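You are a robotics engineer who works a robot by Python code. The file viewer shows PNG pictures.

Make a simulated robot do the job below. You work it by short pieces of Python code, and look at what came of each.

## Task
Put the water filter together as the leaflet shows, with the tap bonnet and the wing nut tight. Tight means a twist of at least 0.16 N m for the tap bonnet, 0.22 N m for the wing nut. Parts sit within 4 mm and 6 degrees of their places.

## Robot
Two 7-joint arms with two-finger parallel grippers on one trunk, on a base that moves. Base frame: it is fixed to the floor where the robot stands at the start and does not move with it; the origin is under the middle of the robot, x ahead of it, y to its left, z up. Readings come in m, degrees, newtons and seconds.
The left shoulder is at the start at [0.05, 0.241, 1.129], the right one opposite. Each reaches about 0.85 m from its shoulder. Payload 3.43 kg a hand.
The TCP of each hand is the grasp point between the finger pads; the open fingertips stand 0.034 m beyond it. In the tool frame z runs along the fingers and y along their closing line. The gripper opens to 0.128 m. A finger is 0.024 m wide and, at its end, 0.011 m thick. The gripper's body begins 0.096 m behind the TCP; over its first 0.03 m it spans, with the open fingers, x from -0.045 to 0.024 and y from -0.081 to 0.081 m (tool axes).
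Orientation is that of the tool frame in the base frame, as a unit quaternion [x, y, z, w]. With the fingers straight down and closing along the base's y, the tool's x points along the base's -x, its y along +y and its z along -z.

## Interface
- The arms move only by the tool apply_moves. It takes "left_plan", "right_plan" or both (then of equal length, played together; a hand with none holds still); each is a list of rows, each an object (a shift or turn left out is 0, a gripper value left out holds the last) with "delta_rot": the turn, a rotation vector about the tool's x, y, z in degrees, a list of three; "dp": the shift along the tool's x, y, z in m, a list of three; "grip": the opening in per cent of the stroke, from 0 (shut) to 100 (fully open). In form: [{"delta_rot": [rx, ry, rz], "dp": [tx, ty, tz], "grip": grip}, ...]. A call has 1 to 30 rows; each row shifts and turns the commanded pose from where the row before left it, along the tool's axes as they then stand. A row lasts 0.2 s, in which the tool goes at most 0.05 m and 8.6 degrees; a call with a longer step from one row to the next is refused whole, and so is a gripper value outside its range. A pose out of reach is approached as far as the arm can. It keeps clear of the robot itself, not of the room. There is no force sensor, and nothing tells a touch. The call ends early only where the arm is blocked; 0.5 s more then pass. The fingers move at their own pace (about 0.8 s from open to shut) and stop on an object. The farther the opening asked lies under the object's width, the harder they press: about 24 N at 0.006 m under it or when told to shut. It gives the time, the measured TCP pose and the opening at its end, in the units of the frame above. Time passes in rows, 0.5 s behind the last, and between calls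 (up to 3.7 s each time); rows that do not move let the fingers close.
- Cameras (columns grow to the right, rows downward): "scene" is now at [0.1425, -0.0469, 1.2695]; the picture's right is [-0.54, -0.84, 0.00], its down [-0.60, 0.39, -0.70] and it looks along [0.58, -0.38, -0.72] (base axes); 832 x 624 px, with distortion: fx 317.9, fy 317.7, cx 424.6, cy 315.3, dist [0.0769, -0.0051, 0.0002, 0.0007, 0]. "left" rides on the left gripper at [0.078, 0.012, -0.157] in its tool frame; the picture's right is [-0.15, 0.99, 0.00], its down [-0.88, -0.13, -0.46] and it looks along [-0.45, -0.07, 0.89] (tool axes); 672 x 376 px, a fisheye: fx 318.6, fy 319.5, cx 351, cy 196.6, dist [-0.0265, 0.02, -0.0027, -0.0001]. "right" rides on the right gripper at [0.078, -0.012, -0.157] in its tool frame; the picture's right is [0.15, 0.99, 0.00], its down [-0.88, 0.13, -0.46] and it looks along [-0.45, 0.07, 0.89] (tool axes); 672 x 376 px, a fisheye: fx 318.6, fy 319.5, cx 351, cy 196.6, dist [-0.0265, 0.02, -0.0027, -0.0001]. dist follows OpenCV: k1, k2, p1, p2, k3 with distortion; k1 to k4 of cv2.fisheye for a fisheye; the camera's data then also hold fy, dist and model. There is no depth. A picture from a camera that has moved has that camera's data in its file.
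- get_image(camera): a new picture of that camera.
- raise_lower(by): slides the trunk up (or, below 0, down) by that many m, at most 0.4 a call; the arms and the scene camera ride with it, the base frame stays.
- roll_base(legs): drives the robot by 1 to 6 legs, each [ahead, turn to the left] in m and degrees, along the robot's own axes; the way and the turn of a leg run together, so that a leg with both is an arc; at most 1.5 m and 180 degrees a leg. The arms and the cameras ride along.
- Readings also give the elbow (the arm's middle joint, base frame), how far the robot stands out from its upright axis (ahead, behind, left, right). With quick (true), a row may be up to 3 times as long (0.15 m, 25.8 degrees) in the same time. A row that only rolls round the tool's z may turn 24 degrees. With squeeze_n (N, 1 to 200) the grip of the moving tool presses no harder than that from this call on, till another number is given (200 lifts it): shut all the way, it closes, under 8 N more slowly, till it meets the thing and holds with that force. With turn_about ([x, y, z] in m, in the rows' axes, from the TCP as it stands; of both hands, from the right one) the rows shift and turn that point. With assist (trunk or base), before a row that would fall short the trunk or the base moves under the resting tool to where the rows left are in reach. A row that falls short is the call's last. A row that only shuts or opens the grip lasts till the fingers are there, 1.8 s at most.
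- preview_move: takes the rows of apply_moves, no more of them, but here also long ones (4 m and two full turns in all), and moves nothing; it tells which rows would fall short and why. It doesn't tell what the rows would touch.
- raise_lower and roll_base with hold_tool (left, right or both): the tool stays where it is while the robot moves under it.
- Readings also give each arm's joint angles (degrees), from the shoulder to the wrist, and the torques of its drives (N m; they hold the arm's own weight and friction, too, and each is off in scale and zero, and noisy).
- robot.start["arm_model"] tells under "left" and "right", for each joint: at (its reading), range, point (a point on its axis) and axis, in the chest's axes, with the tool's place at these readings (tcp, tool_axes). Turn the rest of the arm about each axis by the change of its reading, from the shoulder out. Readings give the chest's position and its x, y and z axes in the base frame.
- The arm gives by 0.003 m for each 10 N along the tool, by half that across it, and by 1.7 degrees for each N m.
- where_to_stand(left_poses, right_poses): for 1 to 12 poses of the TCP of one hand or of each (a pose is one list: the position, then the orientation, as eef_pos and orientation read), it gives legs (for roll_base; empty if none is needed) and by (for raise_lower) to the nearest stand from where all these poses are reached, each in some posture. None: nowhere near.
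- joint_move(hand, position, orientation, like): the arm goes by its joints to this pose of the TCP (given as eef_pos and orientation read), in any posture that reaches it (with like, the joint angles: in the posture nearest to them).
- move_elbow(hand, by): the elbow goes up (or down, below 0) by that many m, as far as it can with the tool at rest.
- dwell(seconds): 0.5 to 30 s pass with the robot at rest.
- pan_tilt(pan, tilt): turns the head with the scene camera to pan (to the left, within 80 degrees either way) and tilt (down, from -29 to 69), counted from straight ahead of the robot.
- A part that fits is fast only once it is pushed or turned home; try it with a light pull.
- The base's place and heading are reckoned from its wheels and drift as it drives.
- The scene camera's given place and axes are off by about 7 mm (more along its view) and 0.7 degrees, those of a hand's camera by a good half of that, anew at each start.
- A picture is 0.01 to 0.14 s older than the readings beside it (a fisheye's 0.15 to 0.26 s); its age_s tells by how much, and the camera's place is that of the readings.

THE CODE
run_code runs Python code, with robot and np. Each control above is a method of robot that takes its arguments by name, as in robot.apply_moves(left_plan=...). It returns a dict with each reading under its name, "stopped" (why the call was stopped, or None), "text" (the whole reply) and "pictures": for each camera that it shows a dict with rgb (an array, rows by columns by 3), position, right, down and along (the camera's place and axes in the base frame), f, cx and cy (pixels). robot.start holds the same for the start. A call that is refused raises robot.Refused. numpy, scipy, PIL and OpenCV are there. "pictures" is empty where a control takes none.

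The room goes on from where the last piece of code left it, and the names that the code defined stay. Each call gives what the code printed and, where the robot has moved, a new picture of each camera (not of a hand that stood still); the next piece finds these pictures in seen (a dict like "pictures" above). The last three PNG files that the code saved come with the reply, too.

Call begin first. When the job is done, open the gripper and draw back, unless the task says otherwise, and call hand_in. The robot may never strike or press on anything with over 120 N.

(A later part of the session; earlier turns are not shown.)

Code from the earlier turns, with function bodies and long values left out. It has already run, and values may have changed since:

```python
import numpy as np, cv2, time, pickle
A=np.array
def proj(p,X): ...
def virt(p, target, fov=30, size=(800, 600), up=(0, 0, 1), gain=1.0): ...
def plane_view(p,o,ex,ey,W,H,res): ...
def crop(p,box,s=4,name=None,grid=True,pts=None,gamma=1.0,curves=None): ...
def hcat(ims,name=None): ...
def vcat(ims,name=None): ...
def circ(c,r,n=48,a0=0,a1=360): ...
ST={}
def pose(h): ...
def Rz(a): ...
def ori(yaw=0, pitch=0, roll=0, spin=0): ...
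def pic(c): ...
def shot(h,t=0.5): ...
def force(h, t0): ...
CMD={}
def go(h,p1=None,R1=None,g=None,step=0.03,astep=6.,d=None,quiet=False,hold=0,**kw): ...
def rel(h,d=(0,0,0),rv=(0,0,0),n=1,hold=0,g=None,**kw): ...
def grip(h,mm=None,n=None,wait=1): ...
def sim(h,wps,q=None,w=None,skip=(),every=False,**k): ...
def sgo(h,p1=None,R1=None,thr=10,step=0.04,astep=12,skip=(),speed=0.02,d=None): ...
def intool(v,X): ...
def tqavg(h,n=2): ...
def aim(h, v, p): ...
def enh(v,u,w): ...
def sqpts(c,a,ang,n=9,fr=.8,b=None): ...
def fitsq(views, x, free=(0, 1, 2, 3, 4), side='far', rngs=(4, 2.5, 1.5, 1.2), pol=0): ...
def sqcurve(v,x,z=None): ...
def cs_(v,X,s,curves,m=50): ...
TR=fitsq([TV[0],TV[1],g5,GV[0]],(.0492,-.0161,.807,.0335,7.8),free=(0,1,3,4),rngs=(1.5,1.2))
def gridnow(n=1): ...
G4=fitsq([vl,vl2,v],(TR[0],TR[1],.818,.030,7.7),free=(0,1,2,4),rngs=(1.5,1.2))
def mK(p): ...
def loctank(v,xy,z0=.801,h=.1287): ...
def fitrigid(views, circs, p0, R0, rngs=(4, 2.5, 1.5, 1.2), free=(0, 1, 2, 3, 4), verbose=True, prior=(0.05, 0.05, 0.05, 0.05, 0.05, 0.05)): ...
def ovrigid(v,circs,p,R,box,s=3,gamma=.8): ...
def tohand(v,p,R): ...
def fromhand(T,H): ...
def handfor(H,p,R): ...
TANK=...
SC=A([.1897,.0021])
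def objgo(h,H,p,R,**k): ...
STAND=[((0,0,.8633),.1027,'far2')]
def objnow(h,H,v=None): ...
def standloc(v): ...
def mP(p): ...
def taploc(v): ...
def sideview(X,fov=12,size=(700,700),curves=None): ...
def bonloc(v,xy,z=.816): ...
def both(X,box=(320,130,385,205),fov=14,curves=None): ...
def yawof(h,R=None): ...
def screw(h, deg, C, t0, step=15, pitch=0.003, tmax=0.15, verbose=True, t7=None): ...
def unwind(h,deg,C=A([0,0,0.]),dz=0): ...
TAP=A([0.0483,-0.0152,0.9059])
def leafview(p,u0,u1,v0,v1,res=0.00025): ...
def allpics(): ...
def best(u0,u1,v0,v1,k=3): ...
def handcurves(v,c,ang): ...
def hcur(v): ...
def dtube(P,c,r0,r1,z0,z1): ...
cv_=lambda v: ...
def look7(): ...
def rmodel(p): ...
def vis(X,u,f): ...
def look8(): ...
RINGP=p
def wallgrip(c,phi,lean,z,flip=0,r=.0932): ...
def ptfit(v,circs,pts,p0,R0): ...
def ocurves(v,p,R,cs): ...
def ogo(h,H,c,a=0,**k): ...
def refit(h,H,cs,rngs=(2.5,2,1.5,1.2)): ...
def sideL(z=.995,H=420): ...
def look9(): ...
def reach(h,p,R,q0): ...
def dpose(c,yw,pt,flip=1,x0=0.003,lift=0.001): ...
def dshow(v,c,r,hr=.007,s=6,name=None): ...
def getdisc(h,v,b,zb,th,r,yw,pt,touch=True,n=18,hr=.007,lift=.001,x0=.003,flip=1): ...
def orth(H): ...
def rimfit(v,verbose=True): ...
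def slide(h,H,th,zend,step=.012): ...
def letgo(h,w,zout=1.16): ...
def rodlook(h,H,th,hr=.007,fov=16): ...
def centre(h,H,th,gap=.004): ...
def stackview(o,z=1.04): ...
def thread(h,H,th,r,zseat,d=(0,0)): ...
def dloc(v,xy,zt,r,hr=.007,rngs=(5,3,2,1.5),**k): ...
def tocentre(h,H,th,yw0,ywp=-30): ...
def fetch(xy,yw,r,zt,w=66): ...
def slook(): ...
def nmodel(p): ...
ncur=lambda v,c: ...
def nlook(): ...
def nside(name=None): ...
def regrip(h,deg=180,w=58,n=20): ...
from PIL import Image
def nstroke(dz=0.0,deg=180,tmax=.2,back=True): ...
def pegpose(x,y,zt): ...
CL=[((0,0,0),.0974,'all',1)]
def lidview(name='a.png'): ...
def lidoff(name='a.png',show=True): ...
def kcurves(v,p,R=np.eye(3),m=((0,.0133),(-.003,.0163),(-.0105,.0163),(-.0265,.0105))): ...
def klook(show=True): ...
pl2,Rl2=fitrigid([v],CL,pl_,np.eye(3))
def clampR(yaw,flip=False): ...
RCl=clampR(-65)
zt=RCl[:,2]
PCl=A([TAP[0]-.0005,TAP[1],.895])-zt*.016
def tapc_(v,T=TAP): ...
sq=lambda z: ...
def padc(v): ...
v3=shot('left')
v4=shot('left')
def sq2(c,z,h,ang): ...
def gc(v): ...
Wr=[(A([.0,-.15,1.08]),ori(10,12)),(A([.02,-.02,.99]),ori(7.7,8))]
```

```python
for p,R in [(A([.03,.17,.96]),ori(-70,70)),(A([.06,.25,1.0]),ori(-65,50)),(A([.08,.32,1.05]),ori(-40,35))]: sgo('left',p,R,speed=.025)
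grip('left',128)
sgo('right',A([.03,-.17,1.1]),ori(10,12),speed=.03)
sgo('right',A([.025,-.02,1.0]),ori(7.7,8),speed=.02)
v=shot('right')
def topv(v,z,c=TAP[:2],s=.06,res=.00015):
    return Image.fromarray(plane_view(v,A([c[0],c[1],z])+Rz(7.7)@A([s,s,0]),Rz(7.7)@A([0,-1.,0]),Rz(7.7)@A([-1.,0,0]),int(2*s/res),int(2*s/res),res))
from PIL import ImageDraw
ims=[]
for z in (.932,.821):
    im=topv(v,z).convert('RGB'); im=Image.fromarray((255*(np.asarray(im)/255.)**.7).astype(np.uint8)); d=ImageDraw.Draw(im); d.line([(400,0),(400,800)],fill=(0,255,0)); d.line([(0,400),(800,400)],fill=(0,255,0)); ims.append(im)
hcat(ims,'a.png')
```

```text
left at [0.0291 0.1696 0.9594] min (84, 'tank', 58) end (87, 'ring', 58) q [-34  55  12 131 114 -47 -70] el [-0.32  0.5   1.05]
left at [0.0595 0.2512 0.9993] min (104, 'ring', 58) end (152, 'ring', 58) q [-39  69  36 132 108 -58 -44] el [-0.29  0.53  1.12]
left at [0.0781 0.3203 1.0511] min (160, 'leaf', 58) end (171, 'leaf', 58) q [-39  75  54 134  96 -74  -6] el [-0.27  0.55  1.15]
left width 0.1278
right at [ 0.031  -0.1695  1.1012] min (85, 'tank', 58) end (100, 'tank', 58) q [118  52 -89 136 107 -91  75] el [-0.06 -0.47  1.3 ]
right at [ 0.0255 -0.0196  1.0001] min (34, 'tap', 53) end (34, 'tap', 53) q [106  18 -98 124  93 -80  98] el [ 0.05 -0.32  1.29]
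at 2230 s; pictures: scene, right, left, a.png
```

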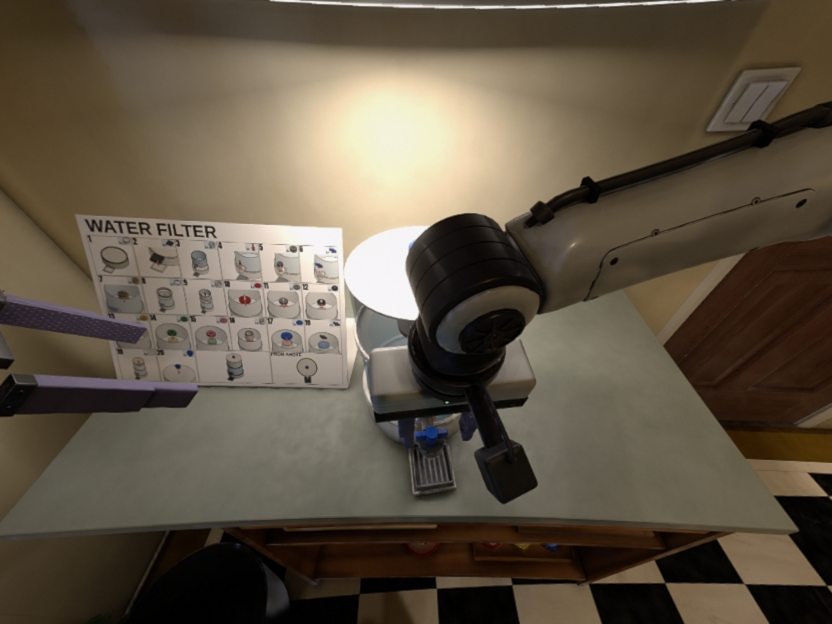

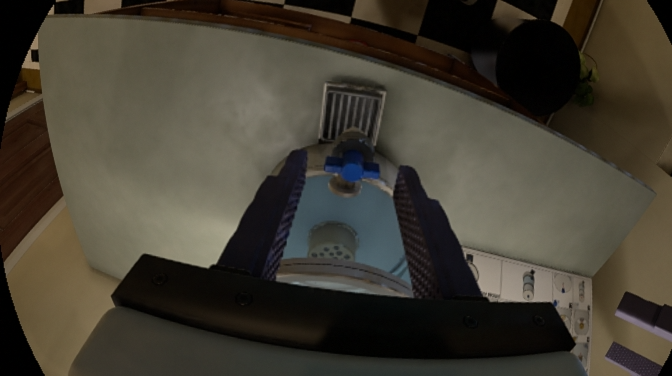

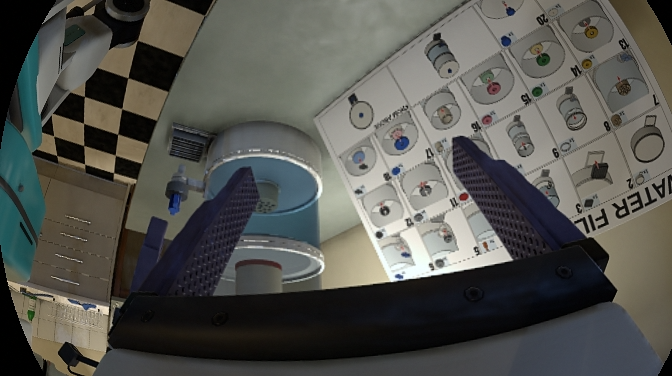

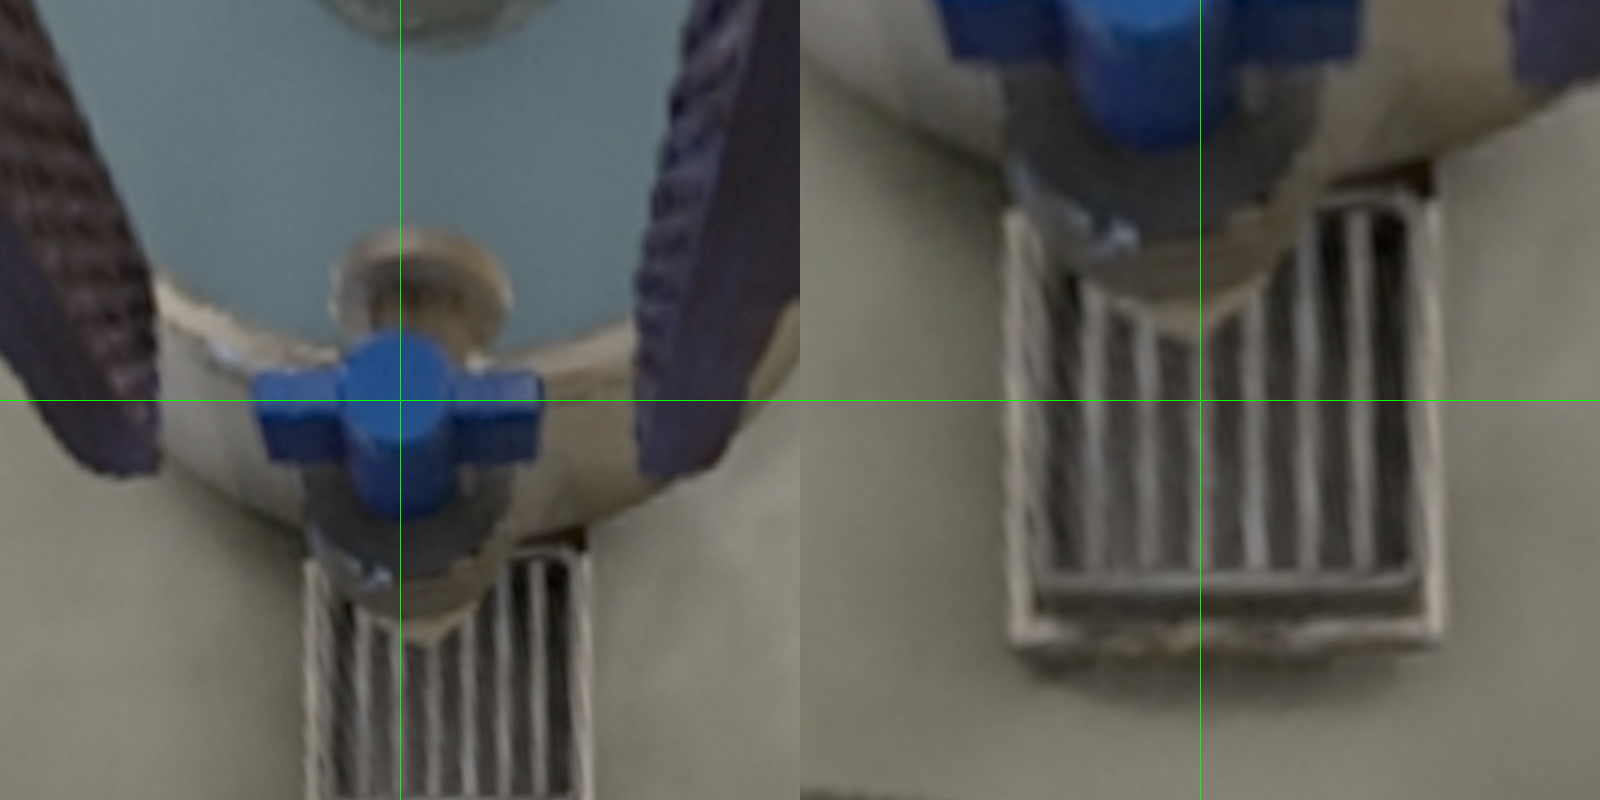

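```python
vT1=v
sgo('right',A([.01,-.07,.97]),ori(35,20),speed=.02); vT2=shot('right')
sgo('right',A([.03,-.2,1.05]),ori(20,15),speed=.03); vT3=pic('scene')
def gsq(v,z=.8208,h=.0297):
    return None
def tv(v,z,s=.045,res=.00015,c=None):
    c=TAP[:2] if c is None else c
    im=topv(v,z,c,s,res).convert('RGB'); a=np.asarray(im)/255.; a=a/np.percentile(a,99); im=Image.fromarray((255*np.clip(a,0,1)**.75).astype(np.uint8)); n=im.size[0]
    d=ImageDraw.Draw(im); d.line([(n//2,0),(n//2,n)],fill=(0,255,0)); d.line([(0,n//2),(n,n//2)],fill=(0,255,0))
    for k in range(-4,5): d.line([(n//2+k*.01/res,n-12),(n//2+k*.01/res,n)],fill=(255,255,0))
    return im
vcat([hcat([tv(w,.934,s=.045) for w in (vT1,vT2,vT3)]),hcat([tv(w,.8208) for w in (vT1,vT2,vT3)])],'a.png')
```

```text
Traceback (most recent call last):
  File "code283", line 2, in <module>
    sgo('right',A([.01,-.07,.97]),ori(35,20),speed=.02); vT2=shot('right')
    ~~~^^^^^^^^^^^^^^^^^^^^^^^^^^^^^^^^^^^^^^^^^^^^^^^^
RuntimeError: not safe: (19, 'tap', 58) err 0.006 at [ 0.01 -0.07  0.97] q [ 104.   34. -107.  144.   69.  -71.   80.]
at 2232 s; pictures: scene, right
```

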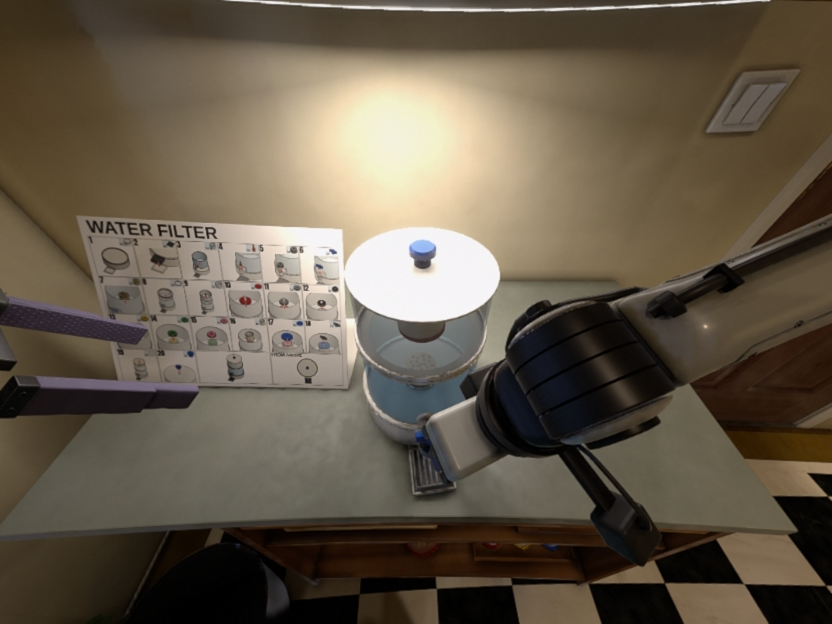

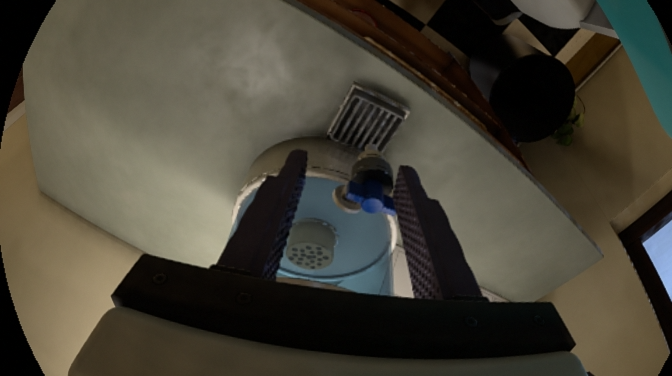

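```python
vT2=shot('right'); print(pose('right')[0],ST['right_joint angles'])
sgo('right',A([.03,-.10,1.02]),ori(22,12),speed=.02)
sgo('right',A([.06,-.24,1.05]),ori(20,12),speed=.03); vT3=pic('scene')
def tv(v,z,s=.045,res=.00015,c=None):
    c=TAP[:2] if c is None else c
    im=topv(v,z,c,s,res).convert('RGB'); a=np.asarray(im)/255.; a=a/np.percentile(a,99); im=Image.fromarray((255*np.clip(a,0,1)**.75).astype(np.uint8)); n=im.size[0]
    d=ImageDraw.Draw(im); d.line([(n//2,0),(n//2,n)],fill=(0,255,0)); d.line([(0,n//2),(n,n//2)],fill=(0,255,0))
    for k in range(-4,5): d.line([(n//2+k*.01/res,n-12),(n//2+k*.01/res,n)],fill=(255,255,0))
    return im
vcat([hcat([tv(w,.934,s=.045) for w in (vT1,vT2,vT3)]),hcat([tv(w,.8208) for w in (vT1,vT2,vT3)])],'a.png')
```

```text
[ 0.0137 -0.0539  0.9788] [105.1, 27.6, -103.4, 138.8, 77.9, -73.9, 87.7]
right at [ 0.0309 -0.0983  1.0187] min (39, 'tap', 58) end (60, 'tap', 58) q [110  38 -99 137  92 -78  77] el [ 0.   -0.42  1.29]
right at [ 0.059  -0.24    1.0512] min (77, 'ring', 58) end (139, 'ring', 58) q [112  70 -97 136  97 -86  46] el [-0.13 -0.52  1.26]
at 2237 s; pictures: scene, right, a.png
```

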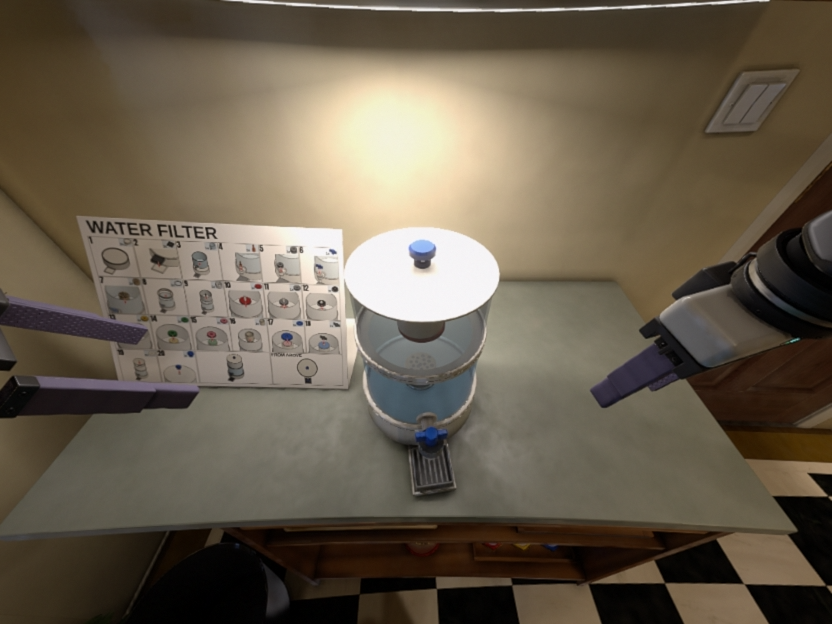

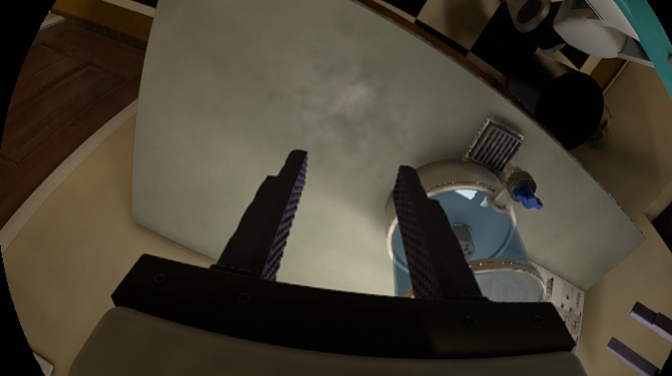

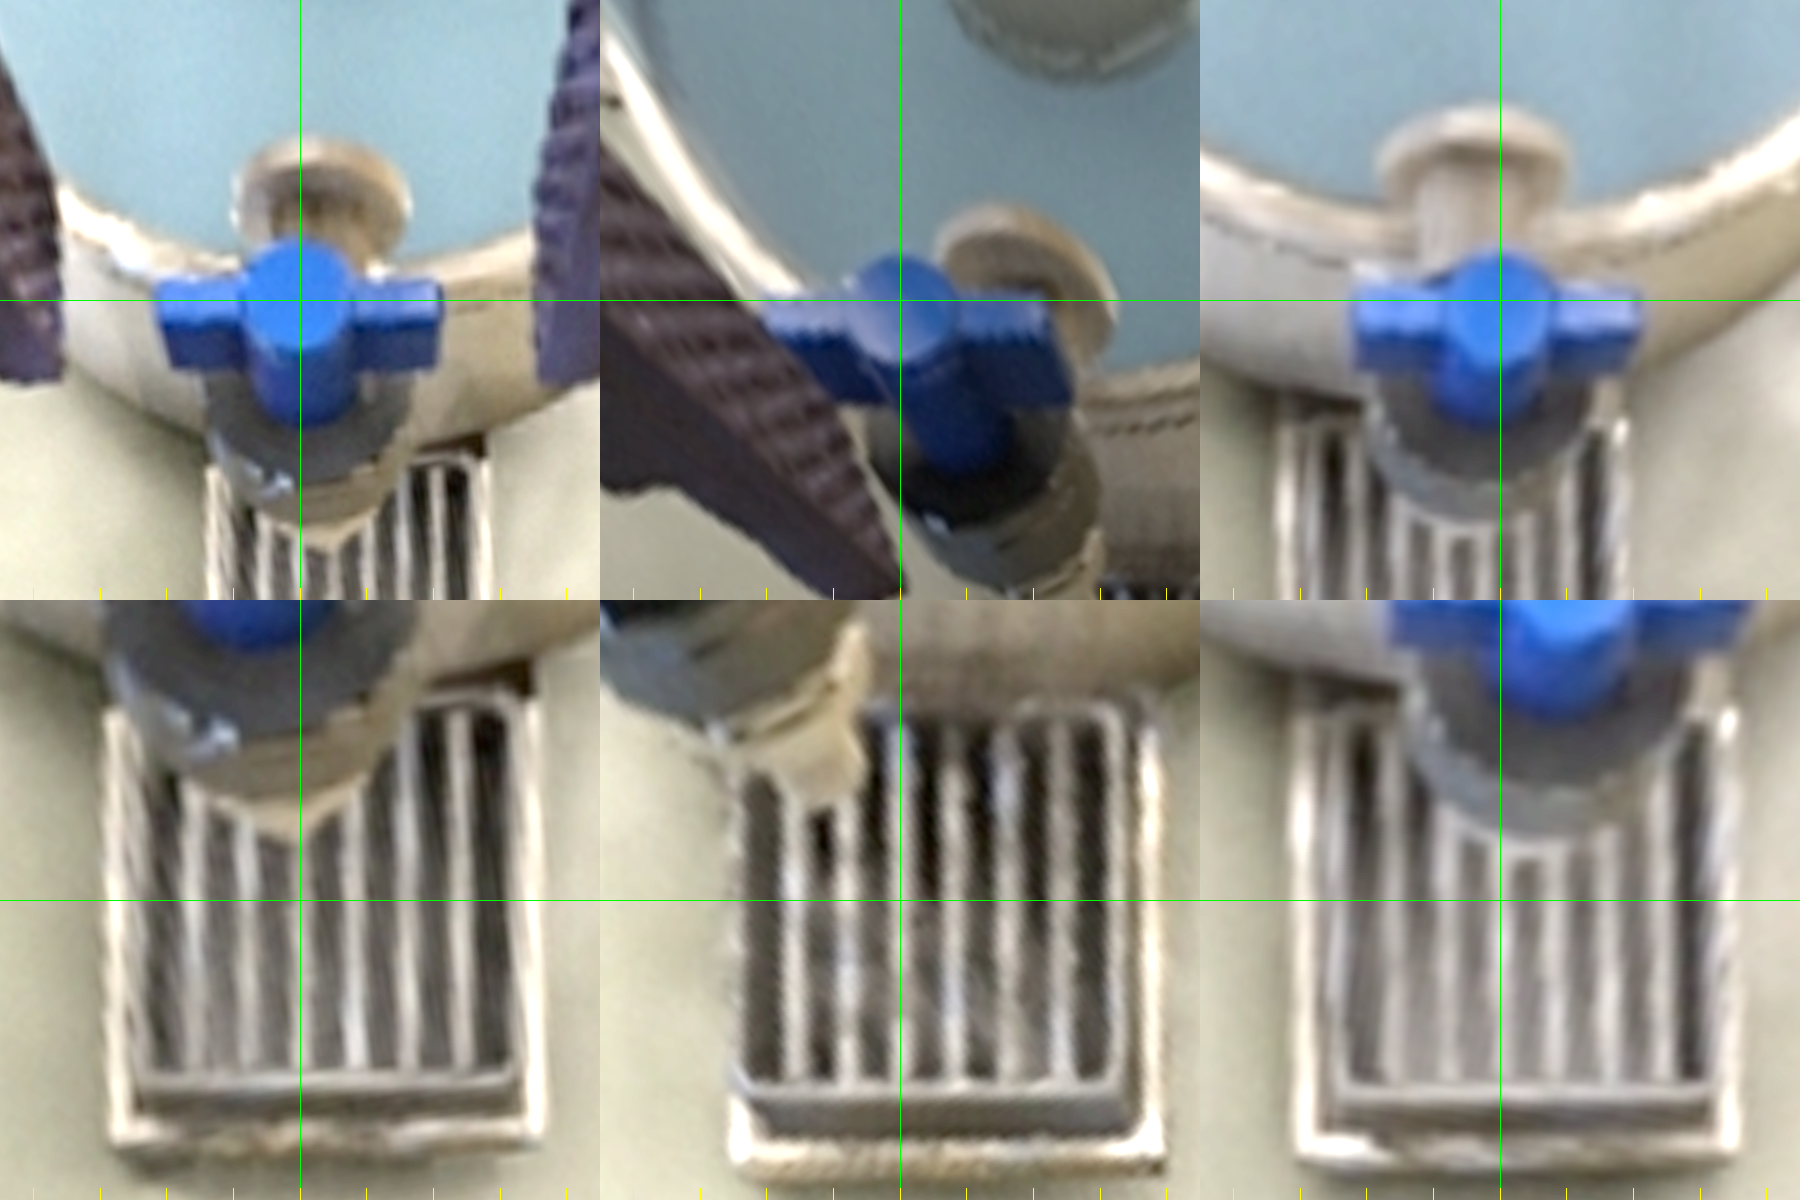

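```python
nL=Rz(7.7)@A([0,1.,0]); Rn=ori(-82.3,55)
Pn=A([TAP[0]-.0007,TAP[1],.8907])+nL*.0468
grip('left',0,n=10)
Wn=[(A([.06,.22,1.0]),ori(-70,50)),(Pn+nL*.06+[0,0,.03],Rn),(Pn+nL*.02,Rn)]
sim('left',Wn+[(Pn,Rn)],w=.0)
for p,R in Wn: sgo('left',p,R,speed=.02)
go('left',Pn+nL*.008,Rn,step=.004,hold=1)
def tapoff(show=True):
    vs=pic('scene'); vr=pic('right')
    q=virt(vr,TAP+[0,0,-.02],9,(600,600))
    if show: hcat([tv(vs,.934),tv(vs,.8208),crop(q,(0,0,600,600),1,gamma=.7)],'a.png')
    return vs,vr
v=shot('left'); s0=tapoff()
```

```text
left width 0.0228
sim [0.06 0.22 1.  ] min (123, 'ring', 58) end (123, 'ring', 58) err 0 [-39.  80.  31. 132. 113. -50. -47.] el [-0.26  0.55  1.16]
sim [0.033 0.091 0.921] min (30, 'tank', 58) end (30, 'tank', 58) err 69 [ -66.  120.   34.  131.  164.   -7. -102.] el [-0.08  0.51  1.26]
sim [0.039 0.051 0.891] min (-10, 'tank', 58) end (0, 'tank', 58) err 149 [-66. 134.  32. 129.  96.   9. -29.] el [-0.03  0.46  1.28]
sim [0.041 0.031 0.891] min (-4, 'tank', 58) end (-4, 'tank', 58) err 72 [-66. 147.  24. 126. 103.  23. -26.] el [0.01 0.41 1.3 ]
left at [0.0622 0.2214 0.9985] min (123, 'ring', 58) end (123, 'ring', 58) q [-40  80  31 131 113 -49 -49] el [-0.26  0.55  1.16]
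Traceback (most recent call last):
  File "code285", line 6, in <module>
    for p,R in Wn: sgo('left',p,R,speed=.02)
                   ~~~^^^^^^^^^^^^^^^^^^^^^^
RuntimeError: not safe: (32, 'tank', 58) err 0.065 at [0.0333 0.0906 0.9207] q [ -66.  120.   33.  131.  164.   -7. -102.]
at 2249 s; pictures: scene, left
```

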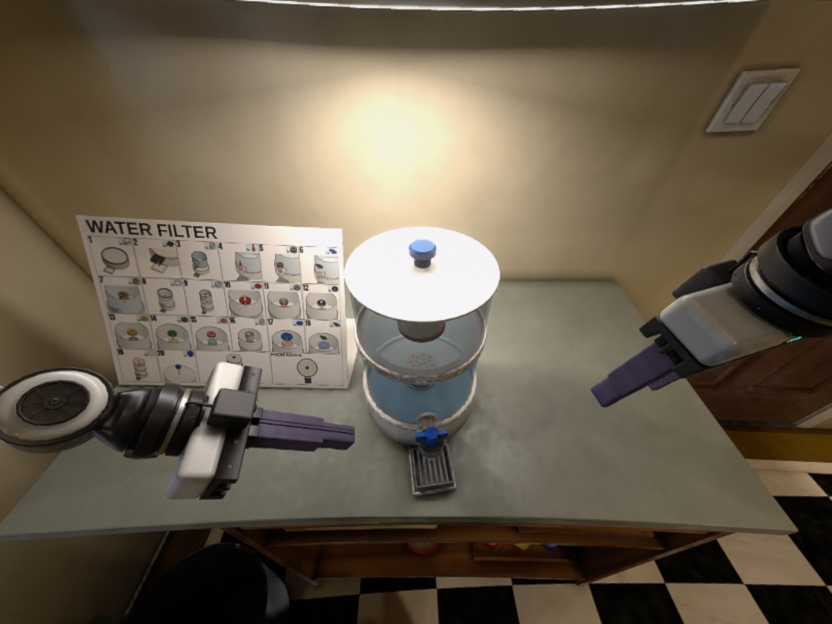

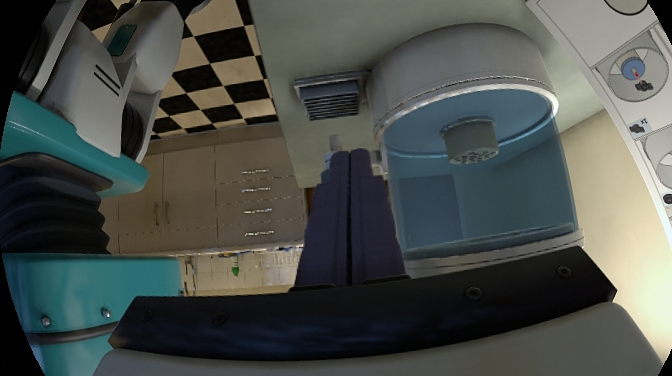

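```python
print(pose('left')[0],ST['left_joint angles'],ST['left_width'],CMD['left'][0])
for yaw,lean in ((-82.3,80),(-70,80),(-65,85)):
    R=ori(yaw,lean) if lean<85 else clampR(yaw)
    P=A([TAP[0],TAP[1],.885])-R[:,2]*.046
    print('--',yaw,lean); sim('left',[(A([.03,.17,.96]),ori(-70,70)),(P-R[:,2]*.07+[0,0,.04],R),(P-R[:,2]*.02,R),(P,R)],w=0.)
print('-- right')
for yaw,lean in ((7.7,15),(7.7,25),(20,20)):
    R=ori(yaw,lean); P=A([TAP[0],TAP[1],.884])-R@A([0,0,.028])
    sim('right',[(A([.03,-.1,1.02]),ori(22,12)),(P+[0,0,.07],R),(P,R)],w=.066)
```

```text
[0.0408 0.1216 0.9398] [-66.4, 110.6, 33.0, 132.0, 134.2, -13.9, -71.2] 0.0003 [0.0403 0.1226 0.9402]
-- -82.3 80
sim [0.03 0.17 0.96] min (74, 'tank', 58) end (101, 'ring', 58) err 0 [ -66.   86.   27.  131.  164.  -24. -113.] el [-0.24  0.55  1.19]
sim [0.033 0.098 0.945] min (17, 'tank', 58) end (17, 'tank', 58) err 317 [ -66.  105.   49.  126.  164.  -26. -143.] el [-0.15  0.54  1.23]
sim [0.04  0.049 0.896] min (-2, 'tank', 53) end (157, 'tank', 52) err 692 [ -66.   96.   79.  144.  164.   -1. -150.] el [-0.19  0.55  1.23]
sim [0.042 0.03  0.893] min (16, 'tank', 58) end (16, 'tank', 58) err 373 [-66. 109.  32. 139.  75.  20. -39.] el [-0.13  0.53  1.24]
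-- -70 80
sim [0.03 0.17 0.96] min (74, 'tank', 58) end (101, 'ring', 58) err 0 [ -66.   86.   27.  131.  164.  -24. -113.] el [-0.24  0.55  1.19]
sim [0.009 0.092 0.945] min (57, 'tap', 53) end (57, 'tap', 53) err 0 [  -8.   72.  -40.  131.  163.  -17. -124.] el [-0.24  0.53  1.1 ]
sim [0.026 0.046 0.896] min (8, 'tap', 53) end (8, 'tap', 53) err 0 [   8.   60.  -59.  122.  160.  -12. -126.] el [-0.21  0.5   1.04]
sim [0.033 0.027 0.893] min (-12, 'tap', 53) end (-12, 'tap', 53) err 0 [  13.   57.  -63.  121.  159.  -10. -125.] el [-0.19  0.49  1.03]
-- -65 85
sim [0.03 0.17 0.96] min (74, 'tank', 58) end (101, 'ring', 58) err 0 [ -66.   86.   27.  131.  164.  -24. -113.] el [-0.24  0.55  1.19]
sim [-0.001  0.09   0.925] min (58, 'tap', 58) end (58, 'tap', 58) err 0 [-25.  57. -28. 124. 164. -27. -47.] el [-0.3   0.5   1.04]
sim [0.02  0.045 0.885] min (8, 'tap', 58) end (8, 'tap', 58) err 0 [-11.  49. -43. 115. 164. -23. -51.] el [-0.27  0.47  0.99]
sim [0.029 0.026 0.885] min (-12, 'tap', 58) end (-12, 'tap', 58) err 0 [ -7.  47. -46. 114. 164. -21. -50.] el [-0.25  0.46  0.98]
-- right
sim [ 0.03 -0.1   1.02] min (60, 'tap', 58) end (60, 'tap', 58) err 0 [110.  38. -99. 137.  92. -78.  77.] el [ 0.   -0.42  1.29]
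sim [ 0.041 -0.016  0.981] min (18, 'tap', 53) end (18, 'tap', 53) err 0 [ 106.   16. -102.  127.   83.  -78.  104.] el [ 0.05 -0.31  1.29]
sim [ 0.041 -0.016  0.911] min (2, 'tap', 58) end (2, 'tap', 58) err 0 [  98.   13. -111.  125.   70.  -74.  108.] el [ 0.06 -0.29  1.24]
sim [ 0.03 -0.1   1.02] min (60, 'tap', 58) end (60, 'tap', 58) err 0 [110.  38. -99. 137.  92. -78.  77.] el [ 0.   -0.42  1.29]
sim [ 0.037 -0.017  0.979] min (17, 'tap', 53) end (17, 'tap', 53) err 0 [ 106.   13. -105.  134.   71.  -82.  116.] el [ 0.05 -0.29  1.29]
sim [ 0.037 -0.017  0.909] min (2, 'tap', 58) end (2, 'tap', 58) err 0 [  98.   10. -115.  131.   57.  -79.  121.] el [ 0.07 -0.28  1.24]
sim [ 0.03 -0.1   1.02] min (60, 'tap', 58) end (60, 'tap', 58) err 0 [110.  38. -99. 137.  92. -78.  77.] el [ 0.   -0.42  1.29]
sim [ 0.039 -0.018  0.98 ] min (18, 'tap', 53) end (18, 'tap', 53) err 0 [ 105.   19. -103.  133.   75.  -76.   96.] el [ 0.05 -0.32  1.28]
sim [ 0.039 -0.018  0.91 ] min (2, 'tap', 58) end (2, 'tap', 58) err 0 [  97.   17. -112.  130.   61.  -73.  101.] el [ 0.06 -0.31  1.24]
at 2249 s; pictures: none, as the robot has not moved
```

```python
Rn=clampR(-67); zt=Rn[:,2]; Pn=A([TAP[0]-.0007,TAP[1],.899])-zt*.052
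Wn=[(A([.03,.17,.96]),ori(-70,70)),(A([.0,.11,.95]),ori(-66,74)),(Pn-zt*.065+[0,0,.035],Rn),(Pn-zt*.025,Rn)]
sim('left',Wn+[(Pn,Rn)],w=.0)
for p,R in Wn: sgo('left',p,R,speed=.02)
go('left',Pn-zt*.006,Rn,step=.005,hold=1)
def tapoff(show=True):
    vs=pic('scene'); vr=pic('right')
    q=virt(vr,TAP+[0,0,-.02],9,(600,600))
    if show: hcat([tv(vs,.934),tv(vs,.8208),crop(q,(0,0,600,600),1,gamma=.7)],'a.png')
    return vs,vr
v=shot('left'); s0=tapoff()
```

```text
sim [0.03 0.17 0.96] min (74, 'tank', 58) end (101, 'ring', 58) err 0 [ -66.   86.   27.  131.  164.  -24. -113.] el [-0.24  0.55  1.19]
sim [0.   0.11 0.95] min (78, 'tap', 53) end (78, 'tap', 53) err 0 [ -21.   78.  -27.  138.  164.   -9. -123.] el [-0.25  0.54  1.13]
sim [0.002 0.092 0.934] min (59, 'tap', 58) end (59, 'tap', 58) err 0 [-23.  59. -28. 125. 164. -28. -45.] el [-0.29  0.5   1.05]
sim [0.018 0.056 0.899] min (19, 'tap', 58) end (19, 'tap', 58) err 0 [-11.  53. -42. 117. 164. -25. -48.] el [-0.26  0.48  1.01]
sim [0.027 0.033 0.899] min (-6, 'tap', 58) end (-6, 'tap', 58) err 0 [ -5.  50. -47. 117. 164. -21. -48.] el [-0.25  0.47  1.  ]
left at [0.0303 0.1698 0.9596] min (83, 'tank', 58) end (100, 'ring', 58) q [ -67   86   28  131  162  -24 -111] el [-0.24  0.55  1.19]
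left at [0.0004 0.1081 0.9519] min (76, 'tap', 53) end (76, 'tap', 53) q [ -24   77  -23  139  149   -8 -108] el [-0.26  0.54  1.13]
left at [0.0026 0.0928 0.9349] min (61, 'tap', 58) end (61, 'tap', 58) q [-30  50 -16 125 141 -33 -24] el [-0.33  0.48  1.02]
left at [0.0157 0.056  0.8977] min (21, 'tap', 53) end (21, 'tap', 53) q [-22  42 -26 118 135 -31 -24] el [-0.31  0.44  0.98]
left at [0.0239 0.039  0.8985] err [-1.   0.8 -0.5] [-0.  0.  0.] w 0.0003 q [-18  40 -30 117 132 -29 -22]
at 2264 s; pictures: scene, left, a.png
```

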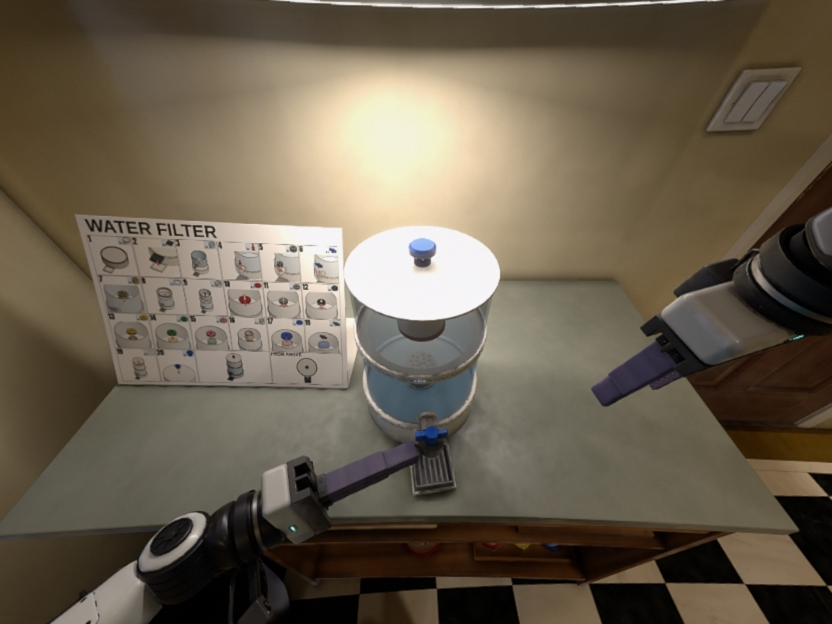

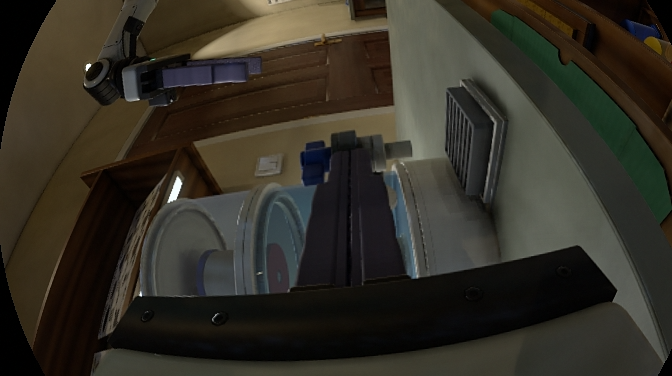

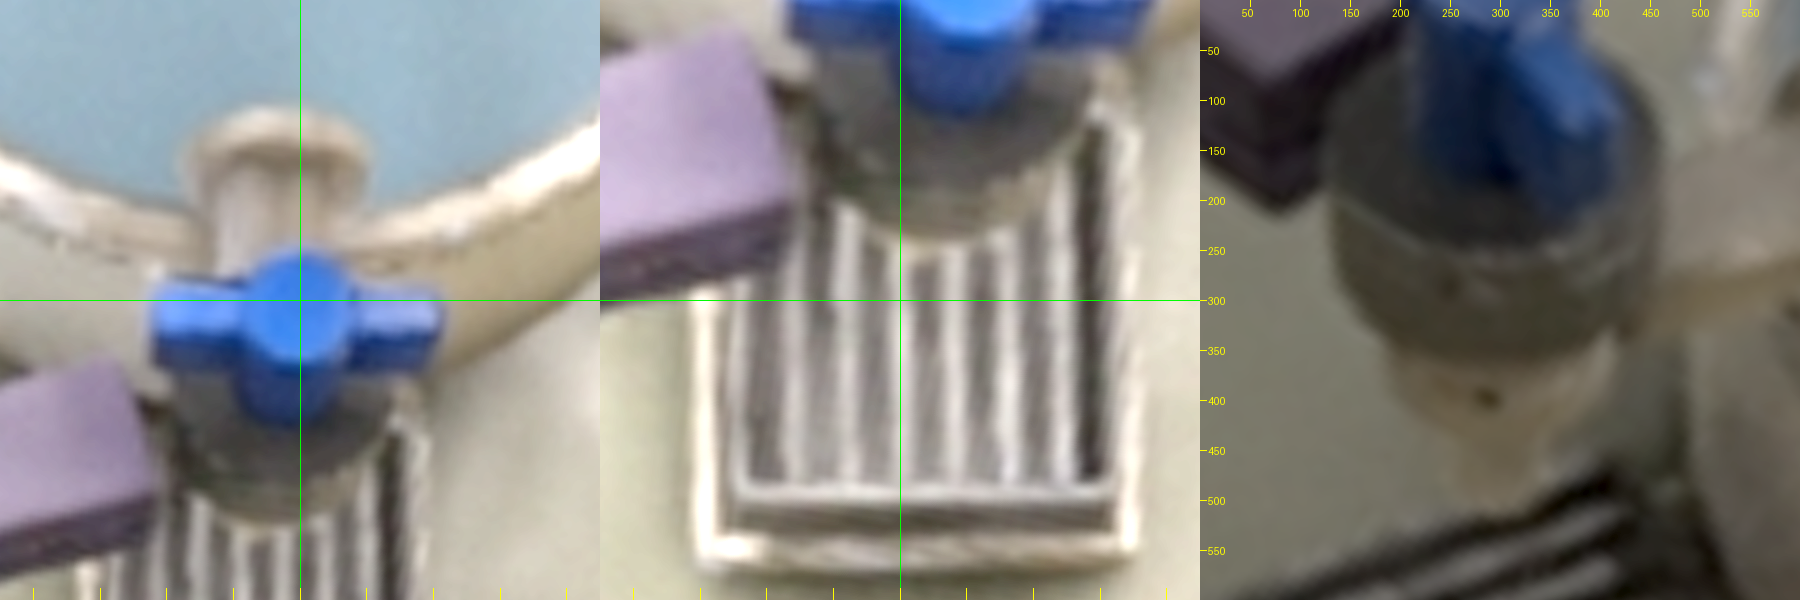

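```python
import cv2
def rect(v,z,s=.045,res=.00015): return np.asarray(topv(v,z,TAP[:2],s,res).convert('RGB')).astype(np.float32)
ref=pic('scene'); Th=rect(ref,.934)[255:400,230:460]; Tt=rect(ref,.8208)[400:580,250:560]
def shifts():
    vs=pic('scene'); out=[]
    for T,z,(y0,x0) in ((Th,.934,(255,230)),(Tt,.8208,(400,250))):
        I=np.pad(rect(vs,z),((40,40),(40,40),(0,0)),mode='edge')[y0:y0+T.shape[0]+80,x0:x0+T.shape[1]+80]
        m=cv2.matchTemplate(I,T,cv2.TM_CCOEFF_NORMED); _,mx,_,lc=cv2.minMaxLoc(m); out.append((A(lc)-40)*.15)
    return out
tl0=tqavg('left',2)
for k in range(16):
    rel('left',tuple(-nL*.0008),hold=1,free=False)
    a,b=shifts(); F=force('left',tl0); print(k,'tap',a.round(2),'tray',b.round(2),'F',F.round(1))
    if a[0]-b[0]>2.1 or np.linalg.norm(F[:2])>8 or abs(b[0])>1.5: break
go('left',d=tuple(-zt*.012),step=.004)
print(shifts()); s1=tapoff()
```

```text
0 tap [0. 0.] tray [0. 0.] F [ 1.3 -2.1 -0.3]
1 tap [0. 0.] tray [0. 0.] F [ 1.2 -3.2 -0.9]
2 tap [0. 0.] tray [0. 0.] F [ 1.9 -3.5 -0.6]
3 tap [0. 0.] tray [0. 0.] F [ 2.  -4.2 -0.8]
4 tap [0. 0.] tray [0. 0.] F [-0.8  1.  -0.2]
5 tap [0. 0.] tray [0. 0.] F [ 1.  -1.7 -0.1]
6 tap [0. 0.] tray [-0.15  0.  ] F [ 4.  -6.1 -0.8]
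7 tap [0.15 0.  ] tray [0. 0.] F [ 2.4 -4.1 -1.2]
8 tap [1.05 0.  ] tray [0. 0.] F [ 2.4 -3.5 -1.1]
9 tap [ 1.95 -0.15] tray [0. 0.] F [ 1.3 -3.7  0.8]
10 tap [ 2.55 -0.3 ] tray [0. 0.] F [ 2.1 -3.3  0.5]
left at [0.0209 0.0418 0.8986] err [-0.2  1.  -0.3] [0. 0. 0.] w 0.0003 q [-19  41 -29 118 132 -29 -22]
[array([ 2.55, -0.3 ]), array([0., 0.])]
at 2271 s; pictures: scene, left, a.png
```

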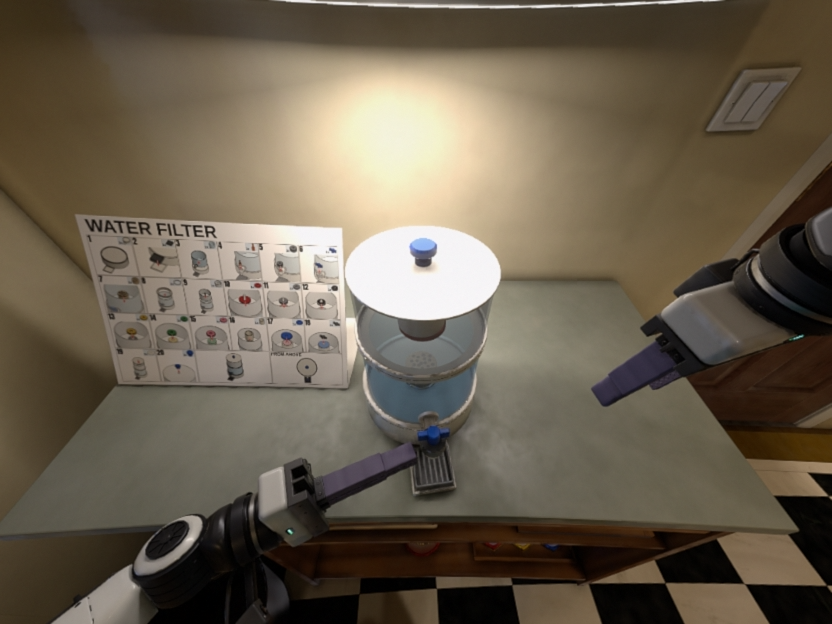

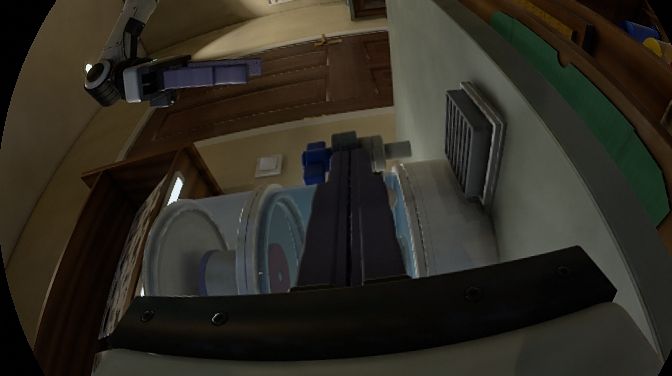

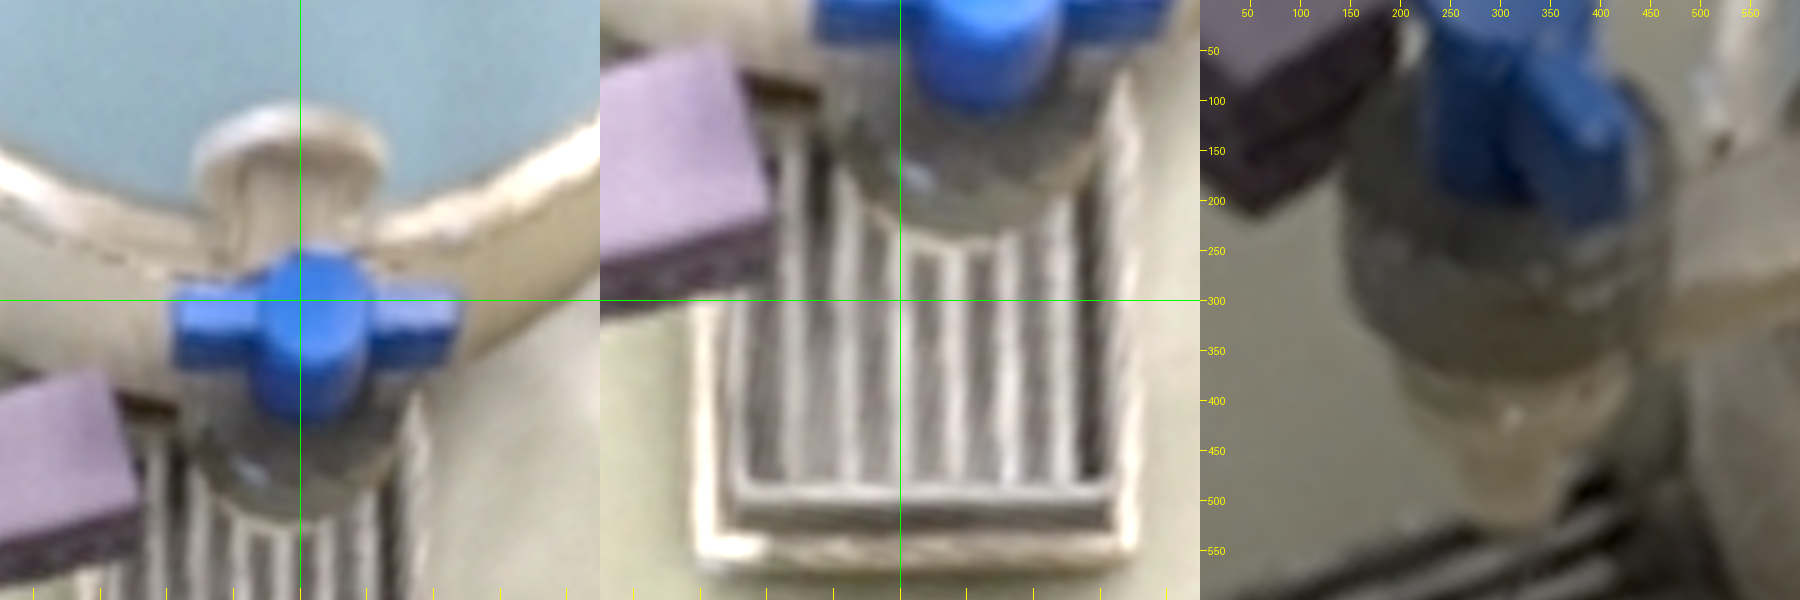

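```python
for p,R in [(Pn-zt*.07+[0,0,.035],Rn),(A([.03,.17,.96]),ori(-70,70)),(A([.06,.25,1.0]),ori(-65,50))]: sgo('left',p,R,speed=.02)
grip('left',128)
print('STAND',STAND,'SC',SC,'RINGP',RINGP,'TANK',TANK)
vs=pic('scene'); vl=shot('left'); vr=pic('right')
ps,_=fitrigid([vs],CL,pl2,np.eye(3),free=(0,1,2))
c0=A([.188,.001])
def stackc(v,c=c0): return [proj(v,circ([c[0],c[1],z],r)) for z,r in ((.801,.103),(.864,.103),(.986,.099),(1.106,.0974))]
ims=[]
for w,fov in ((vs,30),(vl,33)):
    q=virt(w,A([.188,.001,.96]),fov,(900,1200)); ims.append(crop(q,(0,0,900,1200),1,gamma=.8,curves=stackc(q)))
hcat(ims,'a.png')
```

```text
left at [0.0004 0.0966 0.9338] min (34, 'tap', 53) end (64, 'tap', 58) q [-31  49 -15 125 140 -34 -24] el [-0.33  0.47  1.02]
left at [0.0294 0.171  0.9599] min (72, 'tap', 53) end (101, 'ring', 58) q [-35  57  12 131 115 -45 -71] el [-0.32  0.5   1.07]
left at [0.0599 0.252  0.9997] min (111, 'ring', 58) end (150, 'ring', 58) q [-42  70  38 131 109 -56 -46] el [-0.29  0.54  1.13]
left width 0.1276
STAND [((0, 0, 0.8633), 0.1027, 'far2')] SC [0.1897 0.0021] RINGP [0.19   0.     0.9856] TANK [((0, 0, 0.1287), 0.0949, 'far2'), ((0, 0, 0), 0.0949, 'near2'), ((-0.1423, 0, 0.0484), 0.0086, 'all'), ((-0.1423, 0, 0.0484), 0.0128, 'far2'), ((0, 0, 0.007), 0.0315, 'far2'), ((0, 0, 0.1287), 0.0949, 'near2')]
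rigid p [ 185.9   -1.2 1107.6] axis [0. 0.] dx [-1.5 -1.3  2.1  0.   0.   0. ] sd [0.16 0.06 0.13] {0: (120, 0.08)}
at 2285 s; pictures: scene, left, a.png
```

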